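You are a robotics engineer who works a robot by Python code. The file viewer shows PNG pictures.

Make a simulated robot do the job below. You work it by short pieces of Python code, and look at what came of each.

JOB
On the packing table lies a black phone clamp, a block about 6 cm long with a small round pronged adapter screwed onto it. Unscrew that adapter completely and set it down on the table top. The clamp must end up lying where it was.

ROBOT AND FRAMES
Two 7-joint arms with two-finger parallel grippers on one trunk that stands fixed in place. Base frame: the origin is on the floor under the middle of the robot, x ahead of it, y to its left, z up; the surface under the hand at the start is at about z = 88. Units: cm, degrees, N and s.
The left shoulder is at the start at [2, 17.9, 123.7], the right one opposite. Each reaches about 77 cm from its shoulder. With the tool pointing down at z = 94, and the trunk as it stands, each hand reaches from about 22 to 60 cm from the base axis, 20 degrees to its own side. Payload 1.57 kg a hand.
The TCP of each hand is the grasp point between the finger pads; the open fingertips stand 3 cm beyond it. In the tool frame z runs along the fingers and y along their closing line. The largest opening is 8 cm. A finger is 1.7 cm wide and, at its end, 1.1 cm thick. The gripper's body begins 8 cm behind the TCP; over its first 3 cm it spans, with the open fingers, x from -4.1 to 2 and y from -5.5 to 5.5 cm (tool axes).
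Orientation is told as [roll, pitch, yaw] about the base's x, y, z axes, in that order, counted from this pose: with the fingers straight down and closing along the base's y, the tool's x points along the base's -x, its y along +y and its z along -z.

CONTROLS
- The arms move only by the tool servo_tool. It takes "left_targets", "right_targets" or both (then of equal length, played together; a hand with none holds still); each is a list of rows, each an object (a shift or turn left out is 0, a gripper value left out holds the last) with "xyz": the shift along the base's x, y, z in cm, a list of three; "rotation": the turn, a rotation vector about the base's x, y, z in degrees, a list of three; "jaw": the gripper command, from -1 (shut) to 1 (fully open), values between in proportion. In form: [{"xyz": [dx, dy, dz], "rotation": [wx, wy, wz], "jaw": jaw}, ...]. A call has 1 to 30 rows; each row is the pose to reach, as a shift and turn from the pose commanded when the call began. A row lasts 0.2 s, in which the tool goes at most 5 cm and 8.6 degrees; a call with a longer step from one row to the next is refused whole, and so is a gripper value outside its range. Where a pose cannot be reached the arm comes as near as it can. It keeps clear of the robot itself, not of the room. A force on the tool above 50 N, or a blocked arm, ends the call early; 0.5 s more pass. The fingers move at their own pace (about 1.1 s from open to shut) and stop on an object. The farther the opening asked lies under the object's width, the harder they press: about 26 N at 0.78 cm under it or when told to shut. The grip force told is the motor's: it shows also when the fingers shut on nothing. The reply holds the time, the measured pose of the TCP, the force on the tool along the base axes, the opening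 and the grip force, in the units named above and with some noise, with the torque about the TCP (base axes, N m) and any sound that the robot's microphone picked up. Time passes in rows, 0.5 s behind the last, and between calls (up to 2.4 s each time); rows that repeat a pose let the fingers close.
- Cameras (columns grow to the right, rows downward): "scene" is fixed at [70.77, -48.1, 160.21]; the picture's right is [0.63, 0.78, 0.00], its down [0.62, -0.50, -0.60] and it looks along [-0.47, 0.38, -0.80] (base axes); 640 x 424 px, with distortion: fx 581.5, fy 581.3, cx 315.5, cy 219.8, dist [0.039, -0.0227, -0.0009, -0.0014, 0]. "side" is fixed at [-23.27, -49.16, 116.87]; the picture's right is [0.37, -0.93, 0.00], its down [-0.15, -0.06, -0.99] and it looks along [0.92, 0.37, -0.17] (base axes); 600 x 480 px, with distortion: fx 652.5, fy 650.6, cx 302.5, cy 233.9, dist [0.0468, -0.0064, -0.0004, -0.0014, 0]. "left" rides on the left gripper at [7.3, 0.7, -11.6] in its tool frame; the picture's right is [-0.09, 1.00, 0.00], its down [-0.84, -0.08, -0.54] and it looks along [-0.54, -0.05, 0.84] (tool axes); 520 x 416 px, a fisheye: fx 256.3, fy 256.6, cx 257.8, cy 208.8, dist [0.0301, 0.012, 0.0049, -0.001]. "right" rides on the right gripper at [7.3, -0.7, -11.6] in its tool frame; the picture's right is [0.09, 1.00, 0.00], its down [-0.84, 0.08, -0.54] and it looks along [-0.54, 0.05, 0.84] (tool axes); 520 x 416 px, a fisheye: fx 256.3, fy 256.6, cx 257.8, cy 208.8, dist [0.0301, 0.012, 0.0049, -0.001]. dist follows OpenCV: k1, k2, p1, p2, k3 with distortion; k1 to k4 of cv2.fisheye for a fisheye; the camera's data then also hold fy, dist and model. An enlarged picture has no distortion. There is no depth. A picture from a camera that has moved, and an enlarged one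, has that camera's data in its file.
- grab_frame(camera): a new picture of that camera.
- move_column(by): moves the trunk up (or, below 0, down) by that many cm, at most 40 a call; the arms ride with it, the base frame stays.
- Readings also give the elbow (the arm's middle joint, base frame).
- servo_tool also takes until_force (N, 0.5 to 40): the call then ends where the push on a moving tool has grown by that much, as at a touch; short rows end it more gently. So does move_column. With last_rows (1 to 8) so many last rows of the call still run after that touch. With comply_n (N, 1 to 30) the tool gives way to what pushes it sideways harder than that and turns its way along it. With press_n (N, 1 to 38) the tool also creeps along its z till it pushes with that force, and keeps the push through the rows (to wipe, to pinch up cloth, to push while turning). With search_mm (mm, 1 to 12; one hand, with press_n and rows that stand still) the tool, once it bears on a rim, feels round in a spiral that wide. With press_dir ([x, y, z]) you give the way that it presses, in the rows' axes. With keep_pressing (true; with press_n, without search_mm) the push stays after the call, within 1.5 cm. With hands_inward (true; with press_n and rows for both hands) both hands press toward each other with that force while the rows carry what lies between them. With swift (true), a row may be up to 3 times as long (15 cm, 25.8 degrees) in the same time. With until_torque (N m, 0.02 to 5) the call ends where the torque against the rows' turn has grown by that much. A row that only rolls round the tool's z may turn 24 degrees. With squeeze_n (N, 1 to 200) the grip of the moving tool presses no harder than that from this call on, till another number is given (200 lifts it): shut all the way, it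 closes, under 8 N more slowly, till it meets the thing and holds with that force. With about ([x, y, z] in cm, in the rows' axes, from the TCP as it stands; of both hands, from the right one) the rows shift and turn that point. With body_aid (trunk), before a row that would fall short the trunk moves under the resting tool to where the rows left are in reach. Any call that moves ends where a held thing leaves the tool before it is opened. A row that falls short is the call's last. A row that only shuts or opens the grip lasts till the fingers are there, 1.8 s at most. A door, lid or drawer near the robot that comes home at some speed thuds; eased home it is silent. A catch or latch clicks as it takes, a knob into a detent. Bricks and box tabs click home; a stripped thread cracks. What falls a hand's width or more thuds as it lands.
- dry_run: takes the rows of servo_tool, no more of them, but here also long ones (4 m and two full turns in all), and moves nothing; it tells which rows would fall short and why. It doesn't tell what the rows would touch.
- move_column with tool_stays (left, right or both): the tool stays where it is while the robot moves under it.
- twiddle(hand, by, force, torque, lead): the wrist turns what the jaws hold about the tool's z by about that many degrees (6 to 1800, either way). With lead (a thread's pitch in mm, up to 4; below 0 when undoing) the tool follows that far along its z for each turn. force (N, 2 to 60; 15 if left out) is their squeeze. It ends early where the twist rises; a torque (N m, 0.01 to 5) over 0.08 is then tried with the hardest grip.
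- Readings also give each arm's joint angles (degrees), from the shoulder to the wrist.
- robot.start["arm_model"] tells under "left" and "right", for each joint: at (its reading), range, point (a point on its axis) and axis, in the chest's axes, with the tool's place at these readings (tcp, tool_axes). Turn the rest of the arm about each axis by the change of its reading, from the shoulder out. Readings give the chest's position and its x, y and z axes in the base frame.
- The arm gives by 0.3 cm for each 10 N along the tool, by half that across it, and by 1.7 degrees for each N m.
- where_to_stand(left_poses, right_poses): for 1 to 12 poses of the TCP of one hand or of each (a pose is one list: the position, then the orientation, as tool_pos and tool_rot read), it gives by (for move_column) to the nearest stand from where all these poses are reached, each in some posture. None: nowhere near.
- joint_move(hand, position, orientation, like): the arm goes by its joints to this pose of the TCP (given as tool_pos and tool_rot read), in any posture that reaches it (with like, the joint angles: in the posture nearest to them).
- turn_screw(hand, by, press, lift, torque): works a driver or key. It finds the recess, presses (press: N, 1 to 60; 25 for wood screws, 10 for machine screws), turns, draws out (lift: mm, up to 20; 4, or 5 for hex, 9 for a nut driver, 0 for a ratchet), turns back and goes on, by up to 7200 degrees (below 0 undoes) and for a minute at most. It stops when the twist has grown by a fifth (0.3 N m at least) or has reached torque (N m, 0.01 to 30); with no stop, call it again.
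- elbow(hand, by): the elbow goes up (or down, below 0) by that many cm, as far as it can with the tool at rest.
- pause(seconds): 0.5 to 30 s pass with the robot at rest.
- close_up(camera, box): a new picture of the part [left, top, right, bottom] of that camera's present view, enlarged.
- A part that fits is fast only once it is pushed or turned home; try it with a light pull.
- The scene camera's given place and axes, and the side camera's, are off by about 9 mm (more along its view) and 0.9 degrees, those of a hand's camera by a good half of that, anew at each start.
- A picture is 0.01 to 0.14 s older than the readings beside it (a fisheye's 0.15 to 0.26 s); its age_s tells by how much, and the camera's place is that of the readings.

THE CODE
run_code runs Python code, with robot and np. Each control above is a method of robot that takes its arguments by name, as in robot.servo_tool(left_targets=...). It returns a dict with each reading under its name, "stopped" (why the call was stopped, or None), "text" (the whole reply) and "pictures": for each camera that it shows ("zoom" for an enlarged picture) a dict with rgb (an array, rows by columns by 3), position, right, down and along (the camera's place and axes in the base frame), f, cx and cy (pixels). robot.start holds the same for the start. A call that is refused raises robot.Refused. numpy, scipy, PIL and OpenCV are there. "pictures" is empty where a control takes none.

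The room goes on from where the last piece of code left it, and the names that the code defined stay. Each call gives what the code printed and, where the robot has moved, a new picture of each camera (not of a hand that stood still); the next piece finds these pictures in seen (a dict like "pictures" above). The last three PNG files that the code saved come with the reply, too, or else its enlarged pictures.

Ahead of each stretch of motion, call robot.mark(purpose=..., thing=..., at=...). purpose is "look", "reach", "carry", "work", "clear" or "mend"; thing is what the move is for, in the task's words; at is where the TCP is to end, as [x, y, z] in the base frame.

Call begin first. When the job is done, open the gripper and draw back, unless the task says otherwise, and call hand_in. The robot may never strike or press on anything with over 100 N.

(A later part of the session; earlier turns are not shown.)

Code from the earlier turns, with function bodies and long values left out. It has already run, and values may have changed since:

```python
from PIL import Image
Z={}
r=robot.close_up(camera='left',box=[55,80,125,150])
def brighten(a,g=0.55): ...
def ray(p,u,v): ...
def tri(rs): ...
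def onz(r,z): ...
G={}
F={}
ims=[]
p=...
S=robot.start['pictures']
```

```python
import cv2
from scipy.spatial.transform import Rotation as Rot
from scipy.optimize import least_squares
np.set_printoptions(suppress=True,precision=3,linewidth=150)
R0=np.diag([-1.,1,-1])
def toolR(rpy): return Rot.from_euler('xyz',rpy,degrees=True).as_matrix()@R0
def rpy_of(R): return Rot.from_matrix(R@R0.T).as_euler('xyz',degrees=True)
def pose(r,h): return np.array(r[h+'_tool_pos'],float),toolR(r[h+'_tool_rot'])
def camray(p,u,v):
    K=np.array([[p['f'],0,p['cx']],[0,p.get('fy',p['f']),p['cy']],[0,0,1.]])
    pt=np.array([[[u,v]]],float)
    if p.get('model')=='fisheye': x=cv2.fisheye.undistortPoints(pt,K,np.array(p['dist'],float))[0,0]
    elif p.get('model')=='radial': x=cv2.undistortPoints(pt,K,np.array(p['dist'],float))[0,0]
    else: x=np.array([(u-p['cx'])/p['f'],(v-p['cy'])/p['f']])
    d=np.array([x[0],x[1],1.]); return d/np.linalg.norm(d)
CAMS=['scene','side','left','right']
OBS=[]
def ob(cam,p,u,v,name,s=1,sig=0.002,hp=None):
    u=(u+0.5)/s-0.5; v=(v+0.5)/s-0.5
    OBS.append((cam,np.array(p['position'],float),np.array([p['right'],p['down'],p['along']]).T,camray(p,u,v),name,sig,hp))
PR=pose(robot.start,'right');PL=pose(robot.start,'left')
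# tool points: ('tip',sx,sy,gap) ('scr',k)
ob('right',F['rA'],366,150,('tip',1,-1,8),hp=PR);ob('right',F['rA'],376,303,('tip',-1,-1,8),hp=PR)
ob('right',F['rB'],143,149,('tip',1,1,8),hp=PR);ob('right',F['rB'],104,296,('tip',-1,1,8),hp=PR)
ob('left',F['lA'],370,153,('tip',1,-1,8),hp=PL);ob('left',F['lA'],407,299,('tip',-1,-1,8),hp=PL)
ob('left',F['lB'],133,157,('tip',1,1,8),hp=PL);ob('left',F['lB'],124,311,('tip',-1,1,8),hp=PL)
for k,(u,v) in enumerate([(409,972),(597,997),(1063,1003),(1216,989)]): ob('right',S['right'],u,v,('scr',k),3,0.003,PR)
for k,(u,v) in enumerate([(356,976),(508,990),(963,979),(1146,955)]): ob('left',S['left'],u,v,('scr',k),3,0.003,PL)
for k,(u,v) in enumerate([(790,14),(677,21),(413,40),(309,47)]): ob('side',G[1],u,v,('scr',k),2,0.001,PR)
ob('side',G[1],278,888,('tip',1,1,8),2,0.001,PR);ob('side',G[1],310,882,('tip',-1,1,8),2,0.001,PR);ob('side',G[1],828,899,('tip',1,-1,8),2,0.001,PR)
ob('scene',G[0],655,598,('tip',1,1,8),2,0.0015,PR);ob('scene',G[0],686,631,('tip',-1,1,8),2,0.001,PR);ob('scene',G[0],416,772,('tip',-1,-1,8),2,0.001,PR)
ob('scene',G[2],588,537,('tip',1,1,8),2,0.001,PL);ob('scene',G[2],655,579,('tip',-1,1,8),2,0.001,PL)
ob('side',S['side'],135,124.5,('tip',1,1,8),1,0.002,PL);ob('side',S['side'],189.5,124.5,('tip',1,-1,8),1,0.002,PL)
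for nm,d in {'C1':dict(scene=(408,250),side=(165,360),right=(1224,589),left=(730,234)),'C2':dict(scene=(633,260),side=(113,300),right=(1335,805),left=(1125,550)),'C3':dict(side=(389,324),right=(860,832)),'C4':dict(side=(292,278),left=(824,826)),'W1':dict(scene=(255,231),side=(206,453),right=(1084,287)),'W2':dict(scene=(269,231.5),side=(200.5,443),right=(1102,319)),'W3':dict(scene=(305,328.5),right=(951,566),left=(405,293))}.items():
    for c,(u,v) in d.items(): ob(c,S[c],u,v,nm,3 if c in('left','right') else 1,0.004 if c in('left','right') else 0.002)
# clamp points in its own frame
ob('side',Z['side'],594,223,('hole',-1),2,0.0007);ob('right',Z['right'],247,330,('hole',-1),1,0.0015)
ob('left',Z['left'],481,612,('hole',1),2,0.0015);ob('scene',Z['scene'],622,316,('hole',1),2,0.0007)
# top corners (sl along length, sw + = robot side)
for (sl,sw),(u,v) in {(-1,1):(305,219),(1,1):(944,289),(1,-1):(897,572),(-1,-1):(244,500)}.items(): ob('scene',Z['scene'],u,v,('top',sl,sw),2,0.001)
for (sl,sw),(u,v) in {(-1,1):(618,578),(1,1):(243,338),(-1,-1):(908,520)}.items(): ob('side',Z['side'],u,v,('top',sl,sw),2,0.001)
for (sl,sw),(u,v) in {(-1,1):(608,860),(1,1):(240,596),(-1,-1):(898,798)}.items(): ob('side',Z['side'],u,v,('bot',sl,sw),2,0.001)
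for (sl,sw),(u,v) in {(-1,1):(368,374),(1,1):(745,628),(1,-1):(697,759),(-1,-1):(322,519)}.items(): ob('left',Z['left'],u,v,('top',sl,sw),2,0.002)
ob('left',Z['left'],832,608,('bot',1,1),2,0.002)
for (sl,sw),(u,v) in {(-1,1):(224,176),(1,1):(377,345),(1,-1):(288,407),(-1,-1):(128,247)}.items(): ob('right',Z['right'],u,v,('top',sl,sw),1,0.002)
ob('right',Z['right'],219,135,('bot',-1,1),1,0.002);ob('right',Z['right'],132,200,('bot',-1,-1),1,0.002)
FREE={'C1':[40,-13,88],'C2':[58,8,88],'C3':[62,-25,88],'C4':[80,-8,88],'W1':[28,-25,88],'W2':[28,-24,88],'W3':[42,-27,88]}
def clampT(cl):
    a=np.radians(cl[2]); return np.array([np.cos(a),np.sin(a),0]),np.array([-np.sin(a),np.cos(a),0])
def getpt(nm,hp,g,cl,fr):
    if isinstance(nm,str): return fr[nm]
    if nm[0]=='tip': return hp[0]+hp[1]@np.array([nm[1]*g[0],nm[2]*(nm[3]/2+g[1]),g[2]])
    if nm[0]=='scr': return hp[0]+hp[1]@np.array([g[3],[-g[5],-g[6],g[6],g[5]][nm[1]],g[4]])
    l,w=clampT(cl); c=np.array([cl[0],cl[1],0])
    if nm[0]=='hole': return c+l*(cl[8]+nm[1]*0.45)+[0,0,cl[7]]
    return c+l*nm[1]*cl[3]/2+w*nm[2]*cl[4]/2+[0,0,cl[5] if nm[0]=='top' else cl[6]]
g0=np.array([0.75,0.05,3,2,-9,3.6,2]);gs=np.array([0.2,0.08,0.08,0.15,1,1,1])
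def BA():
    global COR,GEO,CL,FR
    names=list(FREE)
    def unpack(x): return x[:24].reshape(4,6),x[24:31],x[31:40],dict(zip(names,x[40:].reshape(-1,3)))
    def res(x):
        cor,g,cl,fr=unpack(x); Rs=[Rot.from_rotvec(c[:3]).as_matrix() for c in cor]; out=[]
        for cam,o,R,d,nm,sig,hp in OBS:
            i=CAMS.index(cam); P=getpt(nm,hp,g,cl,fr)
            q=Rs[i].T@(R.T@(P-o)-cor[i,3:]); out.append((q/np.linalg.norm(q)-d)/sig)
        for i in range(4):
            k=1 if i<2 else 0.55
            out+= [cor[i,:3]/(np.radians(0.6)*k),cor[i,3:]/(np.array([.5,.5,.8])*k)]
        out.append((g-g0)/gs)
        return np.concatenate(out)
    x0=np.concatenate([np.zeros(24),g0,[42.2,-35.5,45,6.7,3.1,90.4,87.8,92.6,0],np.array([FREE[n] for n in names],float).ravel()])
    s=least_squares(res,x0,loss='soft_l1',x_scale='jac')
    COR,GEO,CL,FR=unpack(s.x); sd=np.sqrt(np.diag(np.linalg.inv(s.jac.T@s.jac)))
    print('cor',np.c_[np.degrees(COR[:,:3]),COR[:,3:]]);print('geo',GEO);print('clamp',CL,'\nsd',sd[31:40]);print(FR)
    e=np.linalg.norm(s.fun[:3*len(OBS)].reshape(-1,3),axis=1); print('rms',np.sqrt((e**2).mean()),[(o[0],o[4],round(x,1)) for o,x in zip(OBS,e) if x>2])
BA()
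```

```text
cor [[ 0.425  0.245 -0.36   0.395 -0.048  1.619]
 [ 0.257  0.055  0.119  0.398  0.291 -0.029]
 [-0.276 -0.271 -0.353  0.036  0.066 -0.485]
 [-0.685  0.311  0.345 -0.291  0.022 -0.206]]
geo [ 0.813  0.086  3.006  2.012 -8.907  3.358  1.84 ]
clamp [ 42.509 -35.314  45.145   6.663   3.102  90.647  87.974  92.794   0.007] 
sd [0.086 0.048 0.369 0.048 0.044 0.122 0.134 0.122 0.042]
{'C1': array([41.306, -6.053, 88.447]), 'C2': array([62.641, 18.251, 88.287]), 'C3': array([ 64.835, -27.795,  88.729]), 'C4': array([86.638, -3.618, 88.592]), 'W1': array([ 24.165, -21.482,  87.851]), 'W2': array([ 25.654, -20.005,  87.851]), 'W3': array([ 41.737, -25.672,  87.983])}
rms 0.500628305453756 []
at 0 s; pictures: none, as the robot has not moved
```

```python
def cpose(cam,p):
    i=CAMS.index(cam); R=np.array([p['right'],p['down'],p['along']]).T
    return np.array(p['position'],float)+R@COR[i,3:],R@Rot.from_rotvec(COR[i,:3]).as_matrix()
def cray(cam,p,u,v,s=1):
    o,R=cpose(cam,p); return o,R@camray(p,(u+.5)/s-.5,(v+.5)/s-.5)
def proj(cam,p,P):
    o,R=cpose(cam,p); q=(np.atleast_2d(P)-o)@R
    return np.c_[q[:,0]/q[:,2]*p['f']+p['cx'],q[:,1]/q[:,2]*p['f']+p['cy']]
AX=np.array([CL[0],CL[1]])
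def onaxis(r):
    o,d=r; t=((AX-o[:2])@d[:2])/(d[:2]@d[:2]); return o+d*t
for n,(u,v) in {'ringL top':(430,340),'ringL bot':(430,380),'ringR top':(702,348),'ringR bot':(702,387),'collarL':(443,418),'collarR':(685,425),'prongtop':(570,129)}.items(): print(n,onaxis(cray('side',Z['side'],u,v,2)))
AM=robot.start['arm_model']
def fk(h,q,cz=123.66):
    m=AM[h]; R=np.eye(3); t=np.zeros(3); pts=[]
    for i in range(7):
        a=np.array(m['axis'][i]);a=a/np.linalg.norm(a);p=np.array(m['point'][i]); pts.append(R@p+t+[0,0,cz])
        Ri=Rot.from_rotvec(a*np.radians(q[i]-m['at'][i])).as_matrix()
        t=t+R@(p-Ri@p); R=R@Ri
    return R@np.array(m['tcp'])+t+[0,0,cz],R@np.array(m['tool_axes']).T,np.array(pts)
l,w=clampT(CL); up=np.array([0,0,1.])
def holdR(el,top=True):
    c,s=np.cos(np.radians(el)),np.sin(np.radians(el))
    z=-w*c-up*s; x=(-w*s+up*c)*(1 if top else -1)
    return np.array([x,np.cross(z,x),z]).T
def ik(h,P,R,q0,cz=123.66):
    rg=np.array(AM[h]['range'])
    def res(q):
        p,r,_=fk(h,q,cz); return np.r_[p-P,np.degrees(Rot.from_matrix(r@R.T).as_rotvec()),(q-q0)*0.003]
    s=least_squares(res,np.clip(q0,rg[:,0]+2.1,rg[:,1]-2.1),bounds=(rg[:,0]+2,rg[:,1]-2)); return s.x,np.linalg.norm(s.fun[:6])
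for el in [25,30,40]:
  for top in [True,False]:
    R=holdR(el,top); P=np.r_[AX,89.6]-R[:,2]*2.0
    print(el,top,P,rpy_of(R),robot.where_to_stand(left_poses=[list(P)+list(rpy_of(R))],right_poses=[[*AX,94,0,0,45]])['text'])
    rv=np.degrees(Rot.from_matrix(R@PL[1].T).as_rotvec())
    q=np.array(AM['left']['at'])
    for s in np.linspace(0,1,20): q,e=ik('left',PL[0]+(P-PL[0])*s,Rot.from_rotvec(np.radians(rv*s)).as_matrix()@PL[1],q)
    print('  ',rv,q.round(0),round(e,2),fk('left',q)[2][[3,5]].ravel())
```

```text
ringL top [ 42.217 -34.081  91.427]
ringL bot [ 42.219 -34.089  91.03 ]
ringR top [ 42.754 -36.558  91.501]
ringR bot [ 42.756 -36.568  91.116]
collarL [ 42.251 -34.215  90.658]
collarR [ 42.73  -36.423  90.729]
prongtop [ 42.507 -35.305  93.572]
25 True [ 41.224 -34.036  90.445] [  0.     65.    135.145] by: -20.0
   [-74.729  30.843 117.301] [  77.  -21. -115.   65. -162.   39.   90.] 7.92 [ 27.347   5.095 116.66   30.636 -19.473 105.882]
25 False [ 41.224 -34.036  90.445] [  0.    -65.    -44.855] by: -20.0
   [-25.383 -61.502 -39.844] [  77.  -21. -115.   65. -162.   39.  -90.] 7.91 [ 27.347   5.095 116.662  30.639 -19.472 105.884]
30 True [ 41.281 -34.093  90.6  ] [  0.     60.    135.145] by: -20.0
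   [-69.248  28.581 119.941] [  73.  -21. -113.   63. -162.   39.   86.] 4.34 [ 26.766   5.062 114.869  30.002 -19.67  104.457]
30 False [ 41.281 -34.093  90.6  ] [  0.    -60.    -44.855] by: -20.0
   [-23.439 -56.791 -40.598] [  73.  -21. -113.   63. -162.   39.  -94.] 4.34 [ 26.766   5.062 114.87   30.005 -19.67  104.46 ]
40 True [ 41.423 -34.234  90.886] [  0.     50.    135.145] by: -10.0
   [-58.096  23.978 124.588] [  56.  -21.  -91.   59. -162.   47.   55.] 1.74 [ 23.709   4.847 109.04   29.699 -21.132 104.593]
40 False [ 41.423 -34.234  90.886] [  0.    -50.    -44.855] by: -10.0
   [-19.545 -47.355 -41.914] [  56.  -21.  -91.   59. -162.   47. -125.] 1.74 [ 23.709   4.847 109.04   29.702 -21.132 104.598]
at 0 s; pictures: scene, side
```

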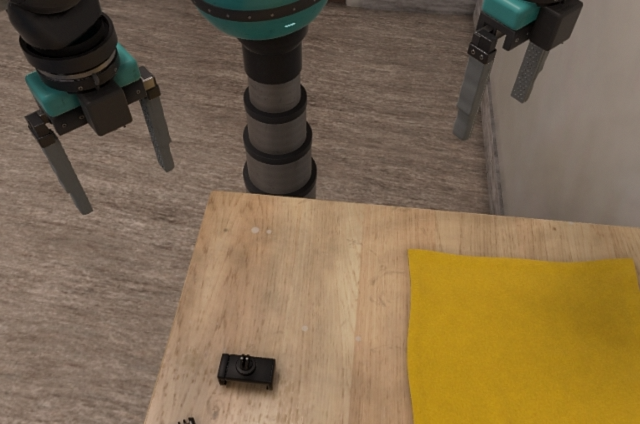

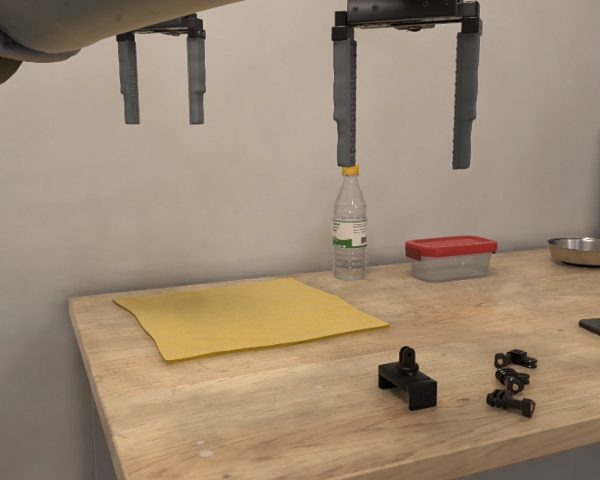

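```python
for dz in [-10,-13,-16,-20]:
  cz=123.66+dz
  for el,top in [(25,True),(30,True),(35,True),(40,False)]:
    R=holdR(el,top); P=np.r_[AX,89.6]-R[:,2]*2.0
    rv=np.degrees(Rot.from_matrix(R@PL[1].T).as_rotvec())
    q=np.array(AM['left']['at']);P0=PL[0]+[0,0,dz]
    for s in np.linspace(0,1,15): q,e=ik('left',P0+(P-P0)*s,Rot.from_rotvec(np.radians(rv*s)).as_matrix()@PL[1],q,cz)
    print(dz,el,top,q.round(0),round(e,2),fk('left',q,cz)[2][[3,5]].ravel().round(1))
  q=np.array(AM['right']['at']);P0=PR[0]+[0,0,dz];P=np.r_[AX,94]
  for s in np.linspace(0,1,10): q,e=ik('right',P0+(P-P0)*s,PR[1],q,cz)
  print('   right',q.round(0),round(e,2),fk('right',q,cz)[2][[3,5]].ravel().round(1))
for uv in [(213,192),(640,227),(145,422)]: print(onz(cray('scene',S['scene'],*uv),88))
for uv in [(598,560),(640,570),(625,600),(615,628),(640,670),(645,718)]: print(onz(cray('right',S['right'],*uv,3),88.7))
```

```text
-10 25 True [  86.  -21. -113.   75. -162.   47.   96.] 1.75 [ 28.1   5.1 110.7  28.2 -20.1 100.8]
-10 30 True [  72.  -20.  -98.   71. -162.   51.   73.] 0.0 [ 27.    5.4 105.1  28.4 -21.3 101.1]
-10 35 True [  66.  -21.  -88.   69. -158.   55.   58.] 0.03 [ 26.    4.8 103.3  29.1 -22.  102.8]
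-10 40 False [  72.  -21.  -90.   68. -148.   56. -123.] 0.87 [ 26.8   4.8 105.4  29.9 -22.  104.4]
   right [-49. 126.  31.  89. 115. -68.  18.] 0.0 [ 17.5 -40.6 123.8  42.5 -35.3 115. ]
-13 25 True [  86.  -21. -109.   76. -162.   49.   93.] 0.01 [ 28.1   5.1 107.7  27.7 -20.6  99.3]
-13 30 True [  69.  -19.  -89.   74. -162.   55.   64.] 0.0 [ 26.9   5.7 101.2  28.4 -21.3 101.1]
-13 35 True [  69.  -21.  -85.   71. -156.   58.   56.] 0.01 [ 26.5   4.9 101.5  29.1 -22.  102.8]
-13 40 False [  77.  -21.  -90.   70. -143.   58. -122.] 0.79 [ 27.5   4.8 104.9  30.  -22.1 104.4]
   right [-46. 126.  32.  88. 116. -73.  17.] 0.0 [ 16.8 -40.5 121.8  42.5 -35.3 115. ]
-16 25 True [  80.  -18.  -97.   78. -162.   54.   78.] 0.0 [ 28.3   6.2 102.4  27.7 -20.6  99.3]
-16 30 True [  67.  -20.  -81.   76. -162.   60.   56.] 0.0 [ 26.6   5.5  97.8  28.4 -21.3 101.1]
-16 35 True [  74.  -21.  -84.   72. -151.   60.   56.] 0.01 [ 27.2   4.9 100.7  29.1 -22.  102.8]
-16 40 False [  83.  -21.  -90.   71. -138.   58. -121.] 0.75 [ 28.    4.8 104.6  30.  -22.1 104.4]
   right [-42. 127.  32.  87. 118. -77.  16.] 0.0 [ 16.4 -40.3 119.8  42.5 -35.3 115. ]
-20 25 True [  74.  -18.  -84.   80. -162.   60.   64.] 0.0 [ 27.9   6.3  96.5  27.7 -20.6  99.3]
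-20 30 True [  69.  -21.  -75.   77. -160.   65.   51.] 0.0 [ 26.7   5.   94.8  28.4 -21.3 101.1]
-20 35 True [  82.  -21.  -84.   73. -144.   62.   58.] 0.01 [ 28.    4.9 100.2  29.2 -22.  102.8]
-20 40 False [  91.  -21.  -90.   71. -130.   58. -121.] 0.73 [ 28.2   4.8 104.3  30.  -22.1 104.3]
   right [-39. 128.  33.  84. 120. -82.  15.] 0.0 [ 15.9 -39.8 117.2  42.5 -35.3 115. ]
[ 13.91 -22.38  88.  ]
[59.84 24.67 88.  ]
[ 39.54 -48.24  88.  ]
[ 42.73 -46.91  88.7 ]
[ 43.22 -44.38  88.7 ]
[ 45.39 -45.32  88.7 ]
[ 47.49 -45.99  88.7 ]
[ 50.62 -44.44  88.7 ]
[ 54.66 -44.16  88.7 ]
at 0 s; pictures: none, as the robot has not moved
```

```python
def rvec(Ra,Rb): return np.degrees(Rot.from_matrix(Rb@Ra.T).as_rotvec())
def ease(n,a=0.25):
    t=(np.arange(n)+.5)/n; v=np.minimum(1,np.minimum(t,1-t)/a); return np.cumsum(v)/v.sum()
def path(P0,Ra,P1,Rb,n,ctrl=None,j0=None,j1=None,rfast=1.0):
    rv=rvec(Ra,Rb); rows=[]
    nr=int(round(n*rfast)); sr=np.r_[ease(nr),np.ones(n-nr)]
    for s,r_ in zip(ease(n),sr):
        P=P0+(P1-P0)*s if ctrl is None else (1-s)**2*P0+2*s*(1-s)*np.array(ctrl)+s*s*P1
        row={'xyz':[float(x) for x in P-P0],'rotation':[float(x) for x in rv*r_]}
        if j1 is not None: row['jaw']=float(j1 if j0 is None else j0+(j1-j0)*s)
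        rows.append(row)
    return rows
EL=27; RL=holdR(EL); GL=np.r_[AX,89.8]-RL[:,2]*1.7; preL=GL-RL[:,2]*4.0+[0,0,0.8]
RR=toolR([0,0,45]); preR=np.r_[AX,98.5]
dz=np.array([0,0,-16.])
rowsL=path(PL[0]+dz,PL[1],preL,RL,24,ctrl=preL-RL[:,2]*8+[6,2,2])
rowsR=path(PR[0]+dz,PR[1],preR,RR,24,ctrl=preR+[-2,-1,5],j0=1,j1=-0.1)
print(GL,preL)
print(robot.dry_run(left_targets=rowsL,right_targets=rowsR)['text'])
def row(P0,Ra,P1,Rb): return {'xyz':list(map(float,P1-P0)),'rotation':list(map(float,rvec(Ra,Rb)))}
eL=[row(PL[0]+dz,PL[1],GL,RL)]*5
eR=[row(PR[0]+dz,PR[1],preR,RR)]+[row(PR[0]+dz,PR[1],np.r_[AX,93.9],toolR([0,0,y])) for y in (45,90,135,175)]
print(robot.dry_run(left_targets=rowsL+eL,right_targets=rowsR+eR))
```

```text
[ 41.435 -34.246  90.572] [ 38.909 -31.732  93.188]
every row is in reach
{'stopped': None, 'text': 'every row is in reach', 'every row is in reach': '', 'pictures': {}}
at 0 s; pictures: scene, side
```

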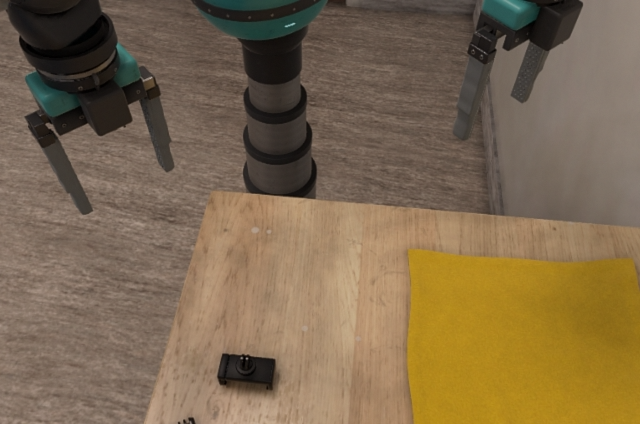

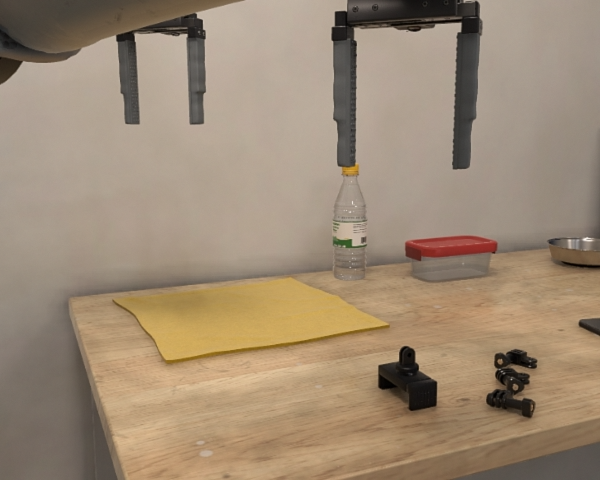

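```python
robot.mark(purpose='reach',thing='phone clamp',at=[float(x) for x in GL])
r=robot.move_column(by=-16); print(r['text']); r1=r
Z1={}
p=robot.close_up(camera='right',box=[215,205,315,305])['pictures']['zoom']; Z1['right']=p
def save(p,name,s=2,g=0.6):
    a=brighten(p['rgb'],g); Image.fromarray(a).resize((a.shape[1]*s,a.shape[0]*s),Image.LANCZOS).save(name)
save(p,'z1r.png')
```

```text
t: 2.5
left_tool_pos: [46.09, -3.89, 104.02]
left_tool_rot: [0.0, 0.0, 0.0]
left_force: [0.3, -0.5, -0.3]
left_ft_torque: [0.02, 0.0, 0.0]
left_finger_gap: 7.99
left_grip_force: 0.0
left_joint angles: [104.6, 1.2, -76.3, 55.9, -85.3, 109.6, -122.7]
left_elbow: [29.92, 15.89, 115.75]
right_tool_pos: [28.0, -37.66, 100.51]
right_tool_rot: [0.0, -0.2, 0.1]
right_force: [-0.1, 0.3, 0.5]
right_ft_torque: [0.02, 0.04, -0.04]
right_finger_gap: 7.99
right_grip_force: 0.0
right_joint angles: [2.2, 96.0, 22.0, 113.6, 105.8, -109.3, 27.4]
right_elbow: [4.53, -46.82, 112.29]
trunk travel left (down, up): [-13.0, 44.0]
chest position: [0.08, 0.05, 107.79]
chest axes: [[1.0, 0.0, 0.0], [0.0, 1.0, 0.0], [0.0, 0.0, 1.0]]
at 3 s; pictures: scene, right, left, side, z1r.png
```

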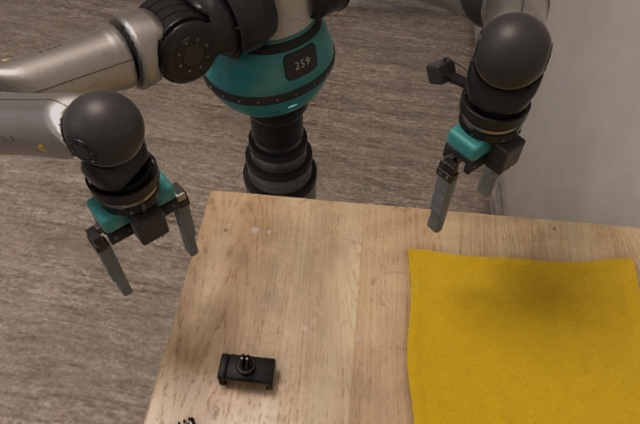

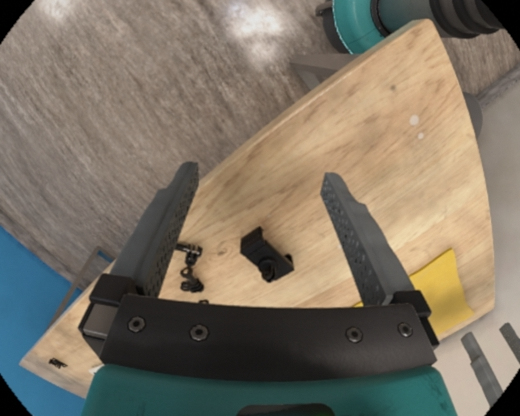

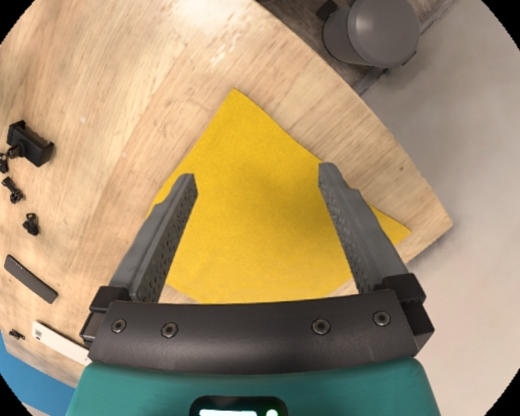

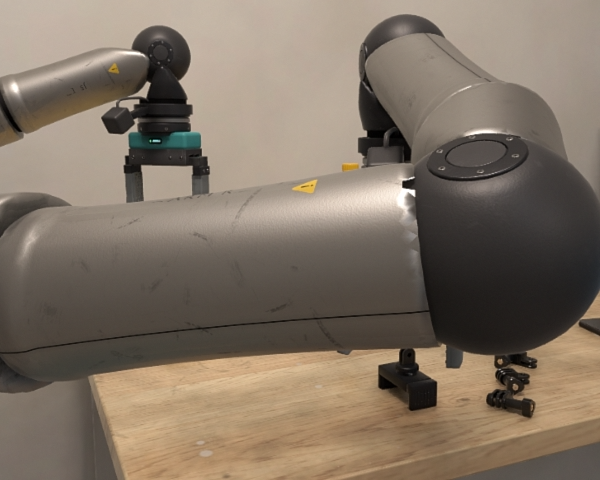

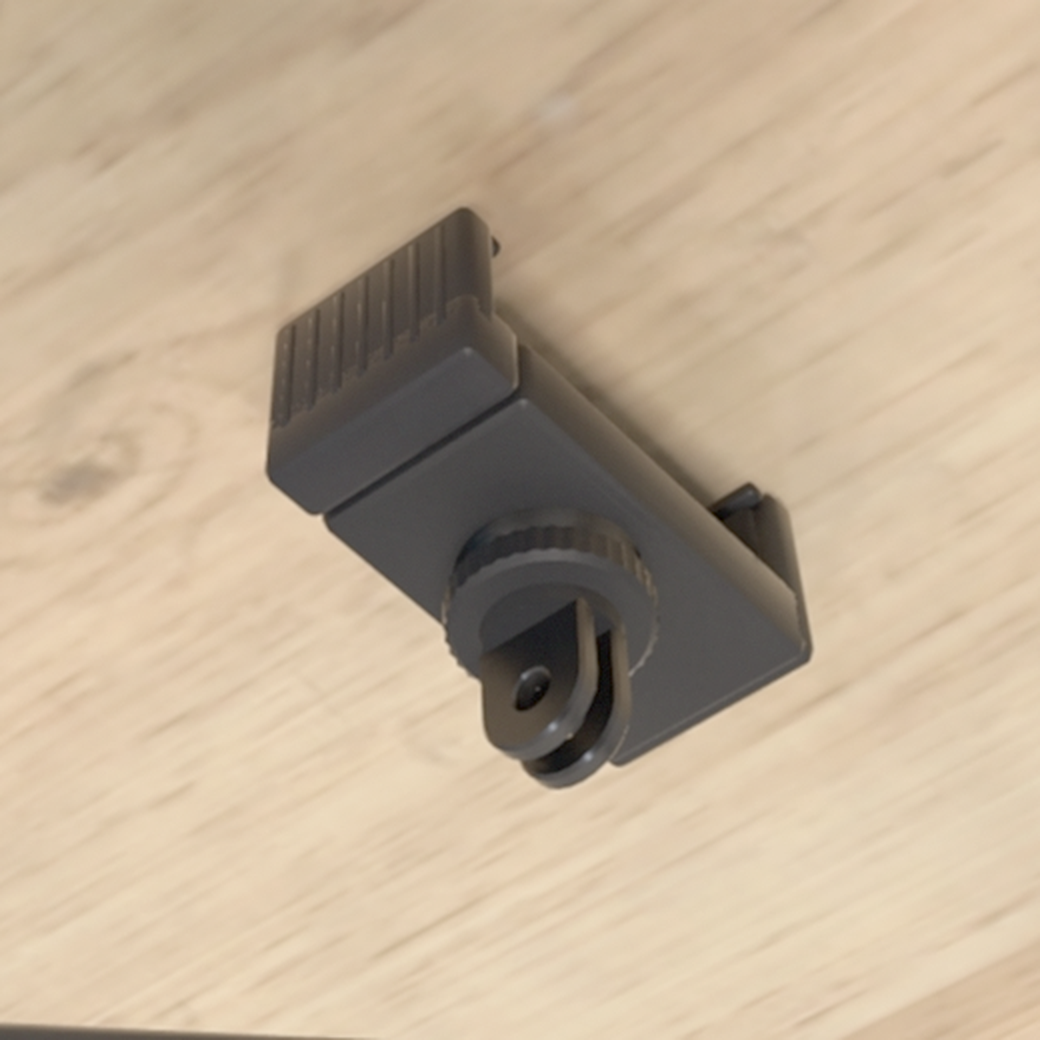

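```python
p=Z1['right']
for nm,(u,v) in {('top',-1,1):(473,341),('top',1,1):(815,657),('top',1,-1):(617,769),('top',-1,-1):(264,473),('bot',-1,1):(465,204),('bot',-1,-1):(276,330),('hole',-1):(533,688)}.items(): ob('right',p,u,v,nm,2,0.002)
BA()
AX=CL[:2].copy(); l,w=clampT(CL)
RL=holdR(EL); GL=np.r_[AX,89.8]-RL[:,2]*1.7; preL=GL-RL[:,2]*4.0+[0,0,0.8]
RR=toolR([0,0,75]); preR=np.r_[AX,98.5]
pl=pose(r1,'left');pr=pose(r1,'right')
rowsL=path(*pl,preL,RL,24,ctrl=preL-RL[:,2]*8+[6,2,2])
rowsR=path(*pr,preR,RR,24,ctrl=preR+[-2,-1,3],j0=1,j1=-0.1)
d=robot.dry_run(left_targets=rowsL,right_targets=rowsR)['text'];print(d)
if d.startswith('every'):
    robot.mark(purpose='reach',thing='phone clamp (left hand) and its adapter (right hand)',at=[float(x) for x in GL])
    r=robot.servo_tool(left_targets=rowsL,right_targets=rowsR);print(r['text']);r2=r
    print(preL,preR,rpy_of(RL))
```

```text
cor [[ 0.619  0.331 -0.337  0.289  0.15   1.706]
 [ 0.178 -0.002  0.268  0.435  0.195  0.053]
 [-0.143 -0.264 -0.303  0.041  0.102 -0.458]
 [-0.556  0.321  0.517 -0.291  0.057 -0.181]]
geo [ 0.813  0.082  3.007  1.966 -8.887  3.362  1.843]
clamp [ 42.434 -35.24   45.005   6.656   3.1    90.637  87.993  92.799  -0.   ] 
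sd [0.077 0.043 0.332 0.044 0.039 0.103 0.112 0.105 0.042]
{'C1': array([41.261, -6.019, 88.5  ]), 'C2': array([62.591, 18.263, 88.318]), 'C3': array([ 64.716, -27.774,  88.703]), 'C4': array([86.458, -3.598, 88.576]), 'W1': array([ 24.138, -21.425,  87.914]), 'W2': array([ 25.628, -19.949,  87.912]), 'W3': array([ 41.674, -25.63 ,  88.002])}
rms 0.6517150273984763 []
every row is in reach
t: 7.7
left_tool_pos: [38.75, -31.73, 92.99]
left_tool_rot: [0.2, 62.9, 135.2]
left_force: [0.3, 0.5, -0.1]
left_ft_torque: [0.04, -0.01, 0.0]
left_finger_gap: 7.99
left_grip_force: 0.1
left_joint angles: [74.5, -13.7, -87.3, 89.8, -161.3, 64.7, 68.1]
left_elbow: [28.48, 8.43, 100.26]
right_tool_pos: [42.5, -35.33, 98.34]
right_tool_rot: [0.0, 0.4, 75.0]
right_force: [0.4, 0.2, -0.6]
right_ft_torque: [-0.01, -0.03, 0.01]
right_finger_gap: 3.6
right_grip_force: 0.1
right_joint angles: [-41.2, 126.5, 38.9, 83.5, 117.3, -85.6, -58.6]
right_elbow: [16.16, -40.39, 120.02]
left joints allow a turn about the tool's z of: [120.0, -110.0]
right joints allow a turn about the tool's z of: [240.0, -110.0]
trunk travel left (down, up): [-13.0, 44.0]
chest position: [0.01, 0.07, 107.62]
chest axes: [[1.0, 0.0, 0.0], [0.0, 1.0, 0.0001], [0.0, -0.0001, 1.0]]
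[ 38.843 -31.65   93.188] [ 42.434 -35.24   98.5  ] [ -0.     63.    135.005]
at 8 s; pictures: scene, right, left, side
```

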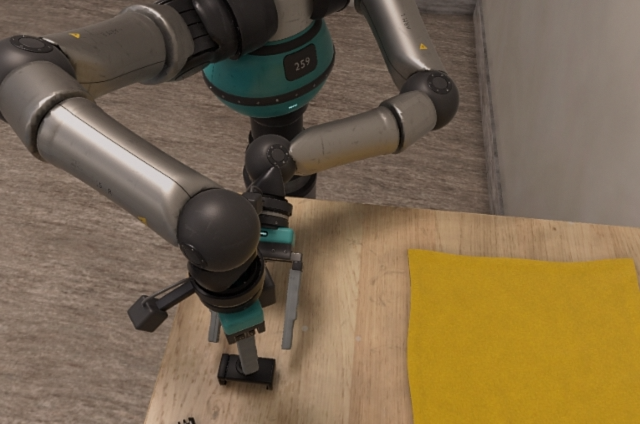

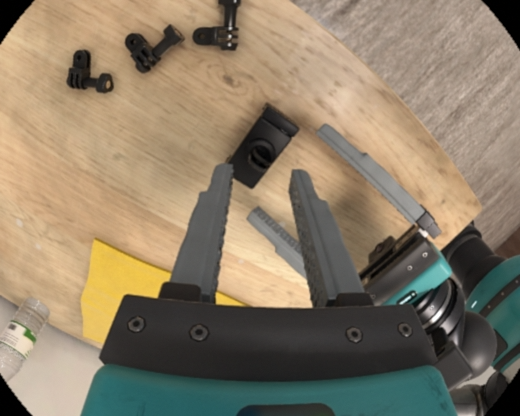

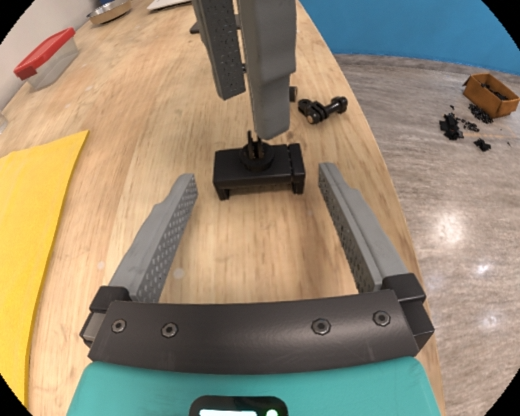

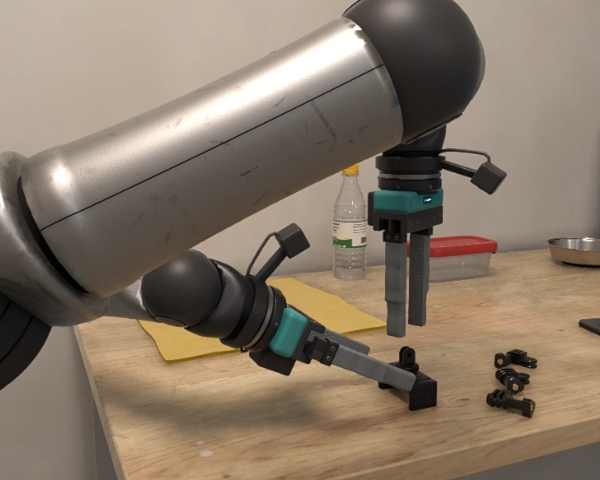

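```python
Z2={}
for cam,box in [('right',[205,95,335,225]),('left',[180,70,340,230]),('side',[355,315,455,420])]:
    r=robot.close_up(camera=cam,box=box); p=r['pictures']['zoom']; Z2[cam]=p; save(p,f'z2{cam}.png')
    print(cam,p['position'],r2['pictures'][cam]['position'] if cam in r2['pictures'] else None)
print(r['text'])
```

```text
right [ 41.18 -42.34 109.99] None
left [ 33.45 -27.33 104.91] None
side [-23.27 -49.16 116.87] None
4.57 times; it has an f, cx and cy of its own
at 8 s; pictures: z2right.png, z2left.png, z2side.png
```

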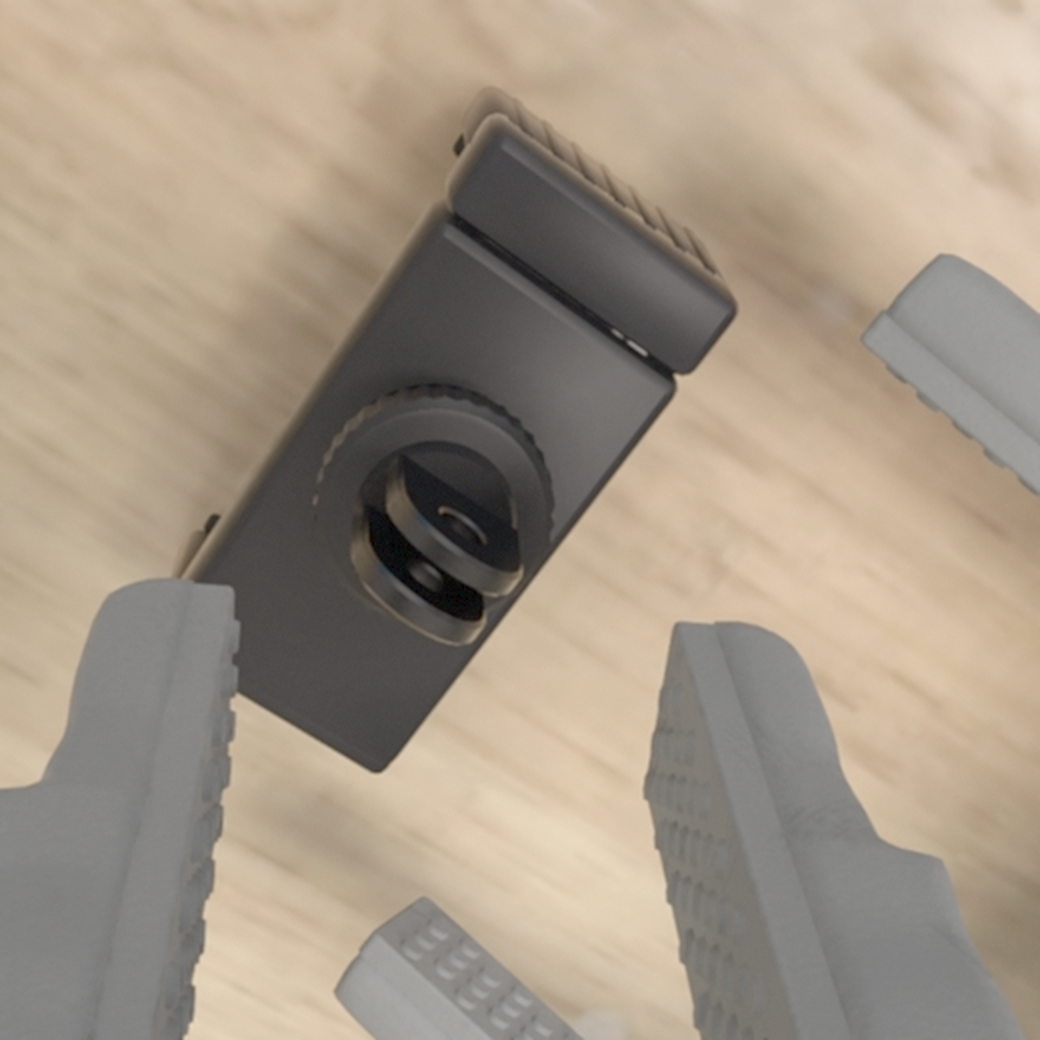

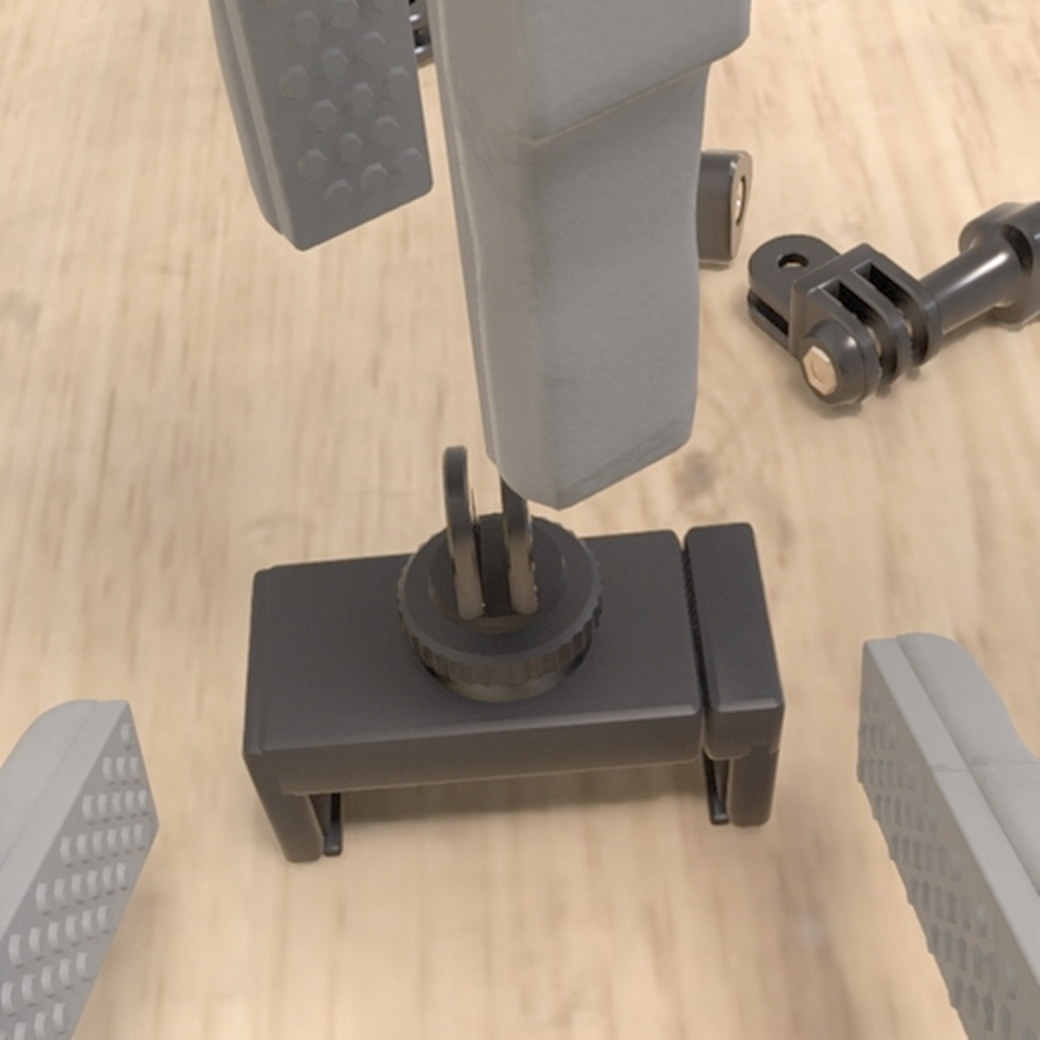

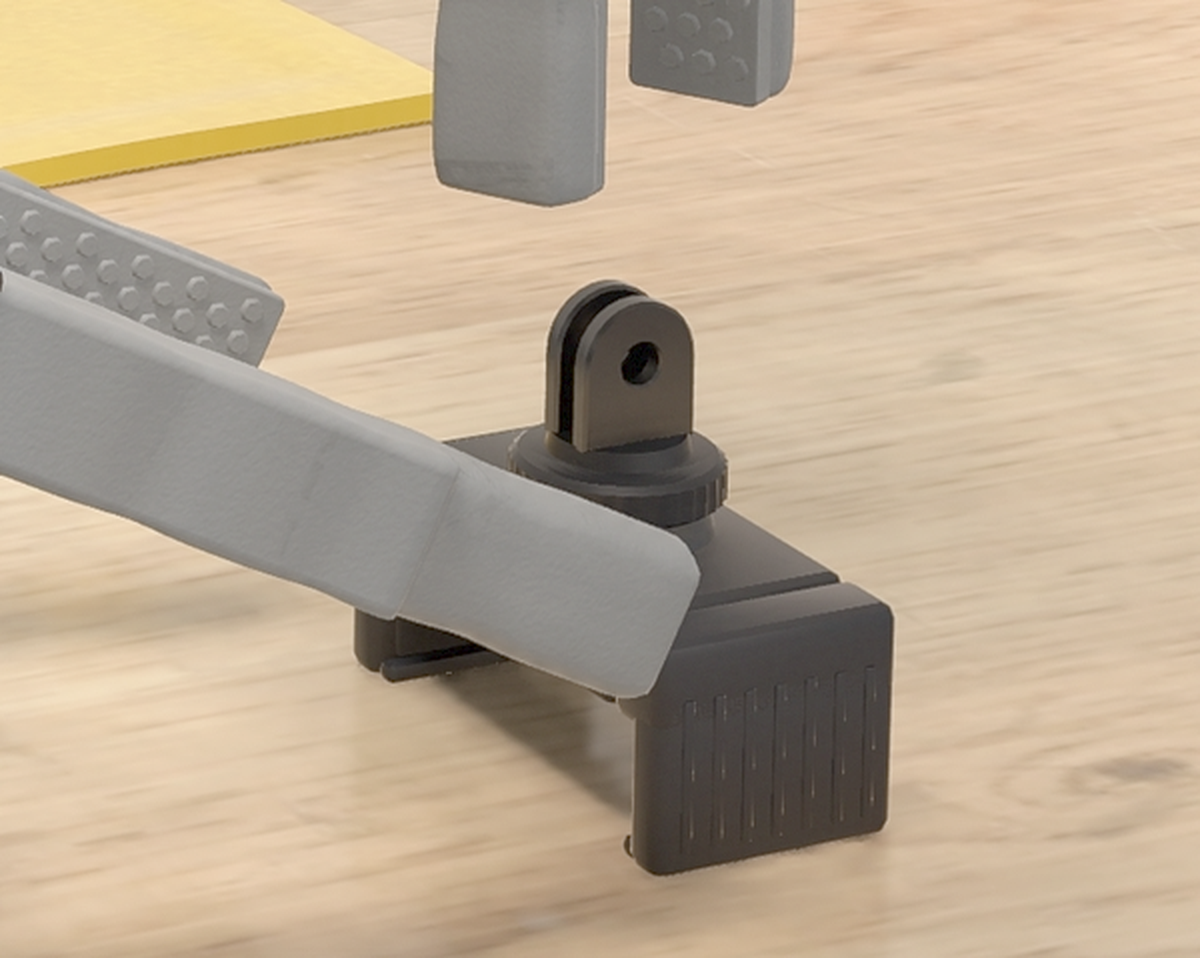

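```python
pl=pose(r2,'left');pr=pose(r2,'right')
p=Z2['right']
for nm,(u,v) in {('top',-1,1):(741,305),('top',1,1):(378,777),('top',-1,-1):(499,122),('hole',-1):(462,526)}.items(): ob('right',p,u,v,nm,2,0.003)
ob('right',p,233,587,('tip',1,-1,3.6),2,0.002,pr);ob('right',p,675,623,('tip',1,1,3.6),2,0.002,pr);ob('right',p,643,797,('tip',-1,1,3.6),2,0.002,pr)
ob('right',p,860,339,('tip',1,1,8),2,0.003,pl);ob('right',p,424,896,('tip',-1,-1,8),2,0.003,pl)
p=Z2['left']
for nm,(u,v) in {('top',-1,1):(785,705),('top',1,1):(243,755),('top',-1,-1):(752,521),('top',1,-1):(254,570),('bot',1,1):(287,865),('bot',-1,1):(771,825)}.items(): ob('left',p,u,v,nm,2,0.003)
ob('left',p,302,252,('tip',-1,-1,3.6),2,0.003,pr);ob('left',p,434,190,('tip',1,-1,3.6),2,0.003,pr)
p=Z2['side']
ob('side',p,630,84,('tip',-1,-1,3.6),2,0.0007,pr);ob('side',p,754,107,('tip',1,-1,3.6),2,0.0007,pr);ob('side',p,605,187,('tip',1,1,3.6),2,0.0007,pr);ob('side',p,287,301,('tip',1,-1,8),2,0.0007,pl)
BA()
AX=CL[:2].copy(); l,w=clampT(CL)
def overlay(cam,p,name,circs,ax=None):
    ax=AX if ax is None else ax
    a=cv2.resize(brighten(p['rgb'],0.55),None,fx=2,fy=2,interpolation=cv2.INTER_CUBIC)
    th=np.linspace(0,2*np.pi,40)
    for rad,z,col in circs:
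        for u,v in (proj(cam,p,np.c_[ax[0]+rad*np.cos(th),ax[1]+rad*np.sin(th),th*0+z])+.5)*2-.5: cv2.circle(a,(int(round(u)),int(round(v))),1,col,-1)
    Image.fromarray(a).save(name)
for n,(u,v) in {'ringL top':(430,340),'ringL bot':(430,380),'ringR top':(702,348),'ringR bot':(702,387),'collarL':(443,418),'collarR':(685,425),'prongtop':(570,129)}.items(): print(n,onaxis(cray('side',Z['side'],u,v,2)))
cs=[(1.27,CL[5]+0.82,(255,0,0)),(1.27,CL[5]+0.42,(0,255,0)),(1.12,CL[5]+0.03,(0,255,255))]
overlay('right',Z2['right'],'o1.png',cs);overlay('left',Z2['left'],'o2.png',cs);overlay('side',Z['side'],'o3.png',cs)
```

```text
cor [[ 0.442  0.256 -0.284  0.354 -0.131  1.457]
 [ 0.164  0.217  0.189  0.236  0.056 -0.146]
 [-0.301 -0.366 -0.167  0.064  0.171 -0.622]
 [-0.498  0.128  0.55  -0.269  0.138 -0.367]]
geo [ 0.808  0.091  2.829  1.989 -9.078  3.366  1.845]
clamp [ 42.432 -35.343  45.187   6.702   3.091  90.75   88.109  92.911  -0.005] 
sd [0.031 0.026 0.286 0.035 0.035 0.049 0.059 0.061 0.038]
{'C1': array([41.319, -6.059, 88.555]), 'C2': array([62.729, 18.182, 88.402]), 'C3': array([ 64.682, -27.979,  88.84 ]), 'C4': array([86.859, -3.734, 88.598]), 'W1': array([ 24.116, -21.482,  87.992]), 'W2': array([ 25.61 , -20.007,  87.99 ]), 'W3': array([ 41.69 , -25.707,  88.065])}
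rms 1.4402678906541369 [('side', ('tip', 1, 1, 8), np.float64(2.2)), ('right', ('top', -1, 1), np.float64(2.4)), ('right', ('tip', 1, -1, 3.6), np.float64(5.7)), ('right', ('tip', 1, 1, 3.6), np.float64(5.5)), ('right', ('tip', -1, 1, 3.6), np.float64(6.3)), ('right', ('tip', 1, 1, 8), np.float64(2.8)), ('right', ('tip', -1, -1, 8), np.float64(3.2)), ('side', ('tip', 1, -1, 8), np.float64(3.6))]
ringL top [ 42.15  -34.137  91.539]
ringL bot [ 42.152 -34.145  91.142]
ringR top [ 42.679 -36.618  91.612]
ringR bot [ 42.681 -36.628  91.227]
collarL [ 42.183 -34.271  90.769]
collarR [ 42.655 -36.482  90.84 ]
prongtop [ 42.436 -35.365  93.687]
at 8 s; pictures: o1.png, o2.png, o3.png
```

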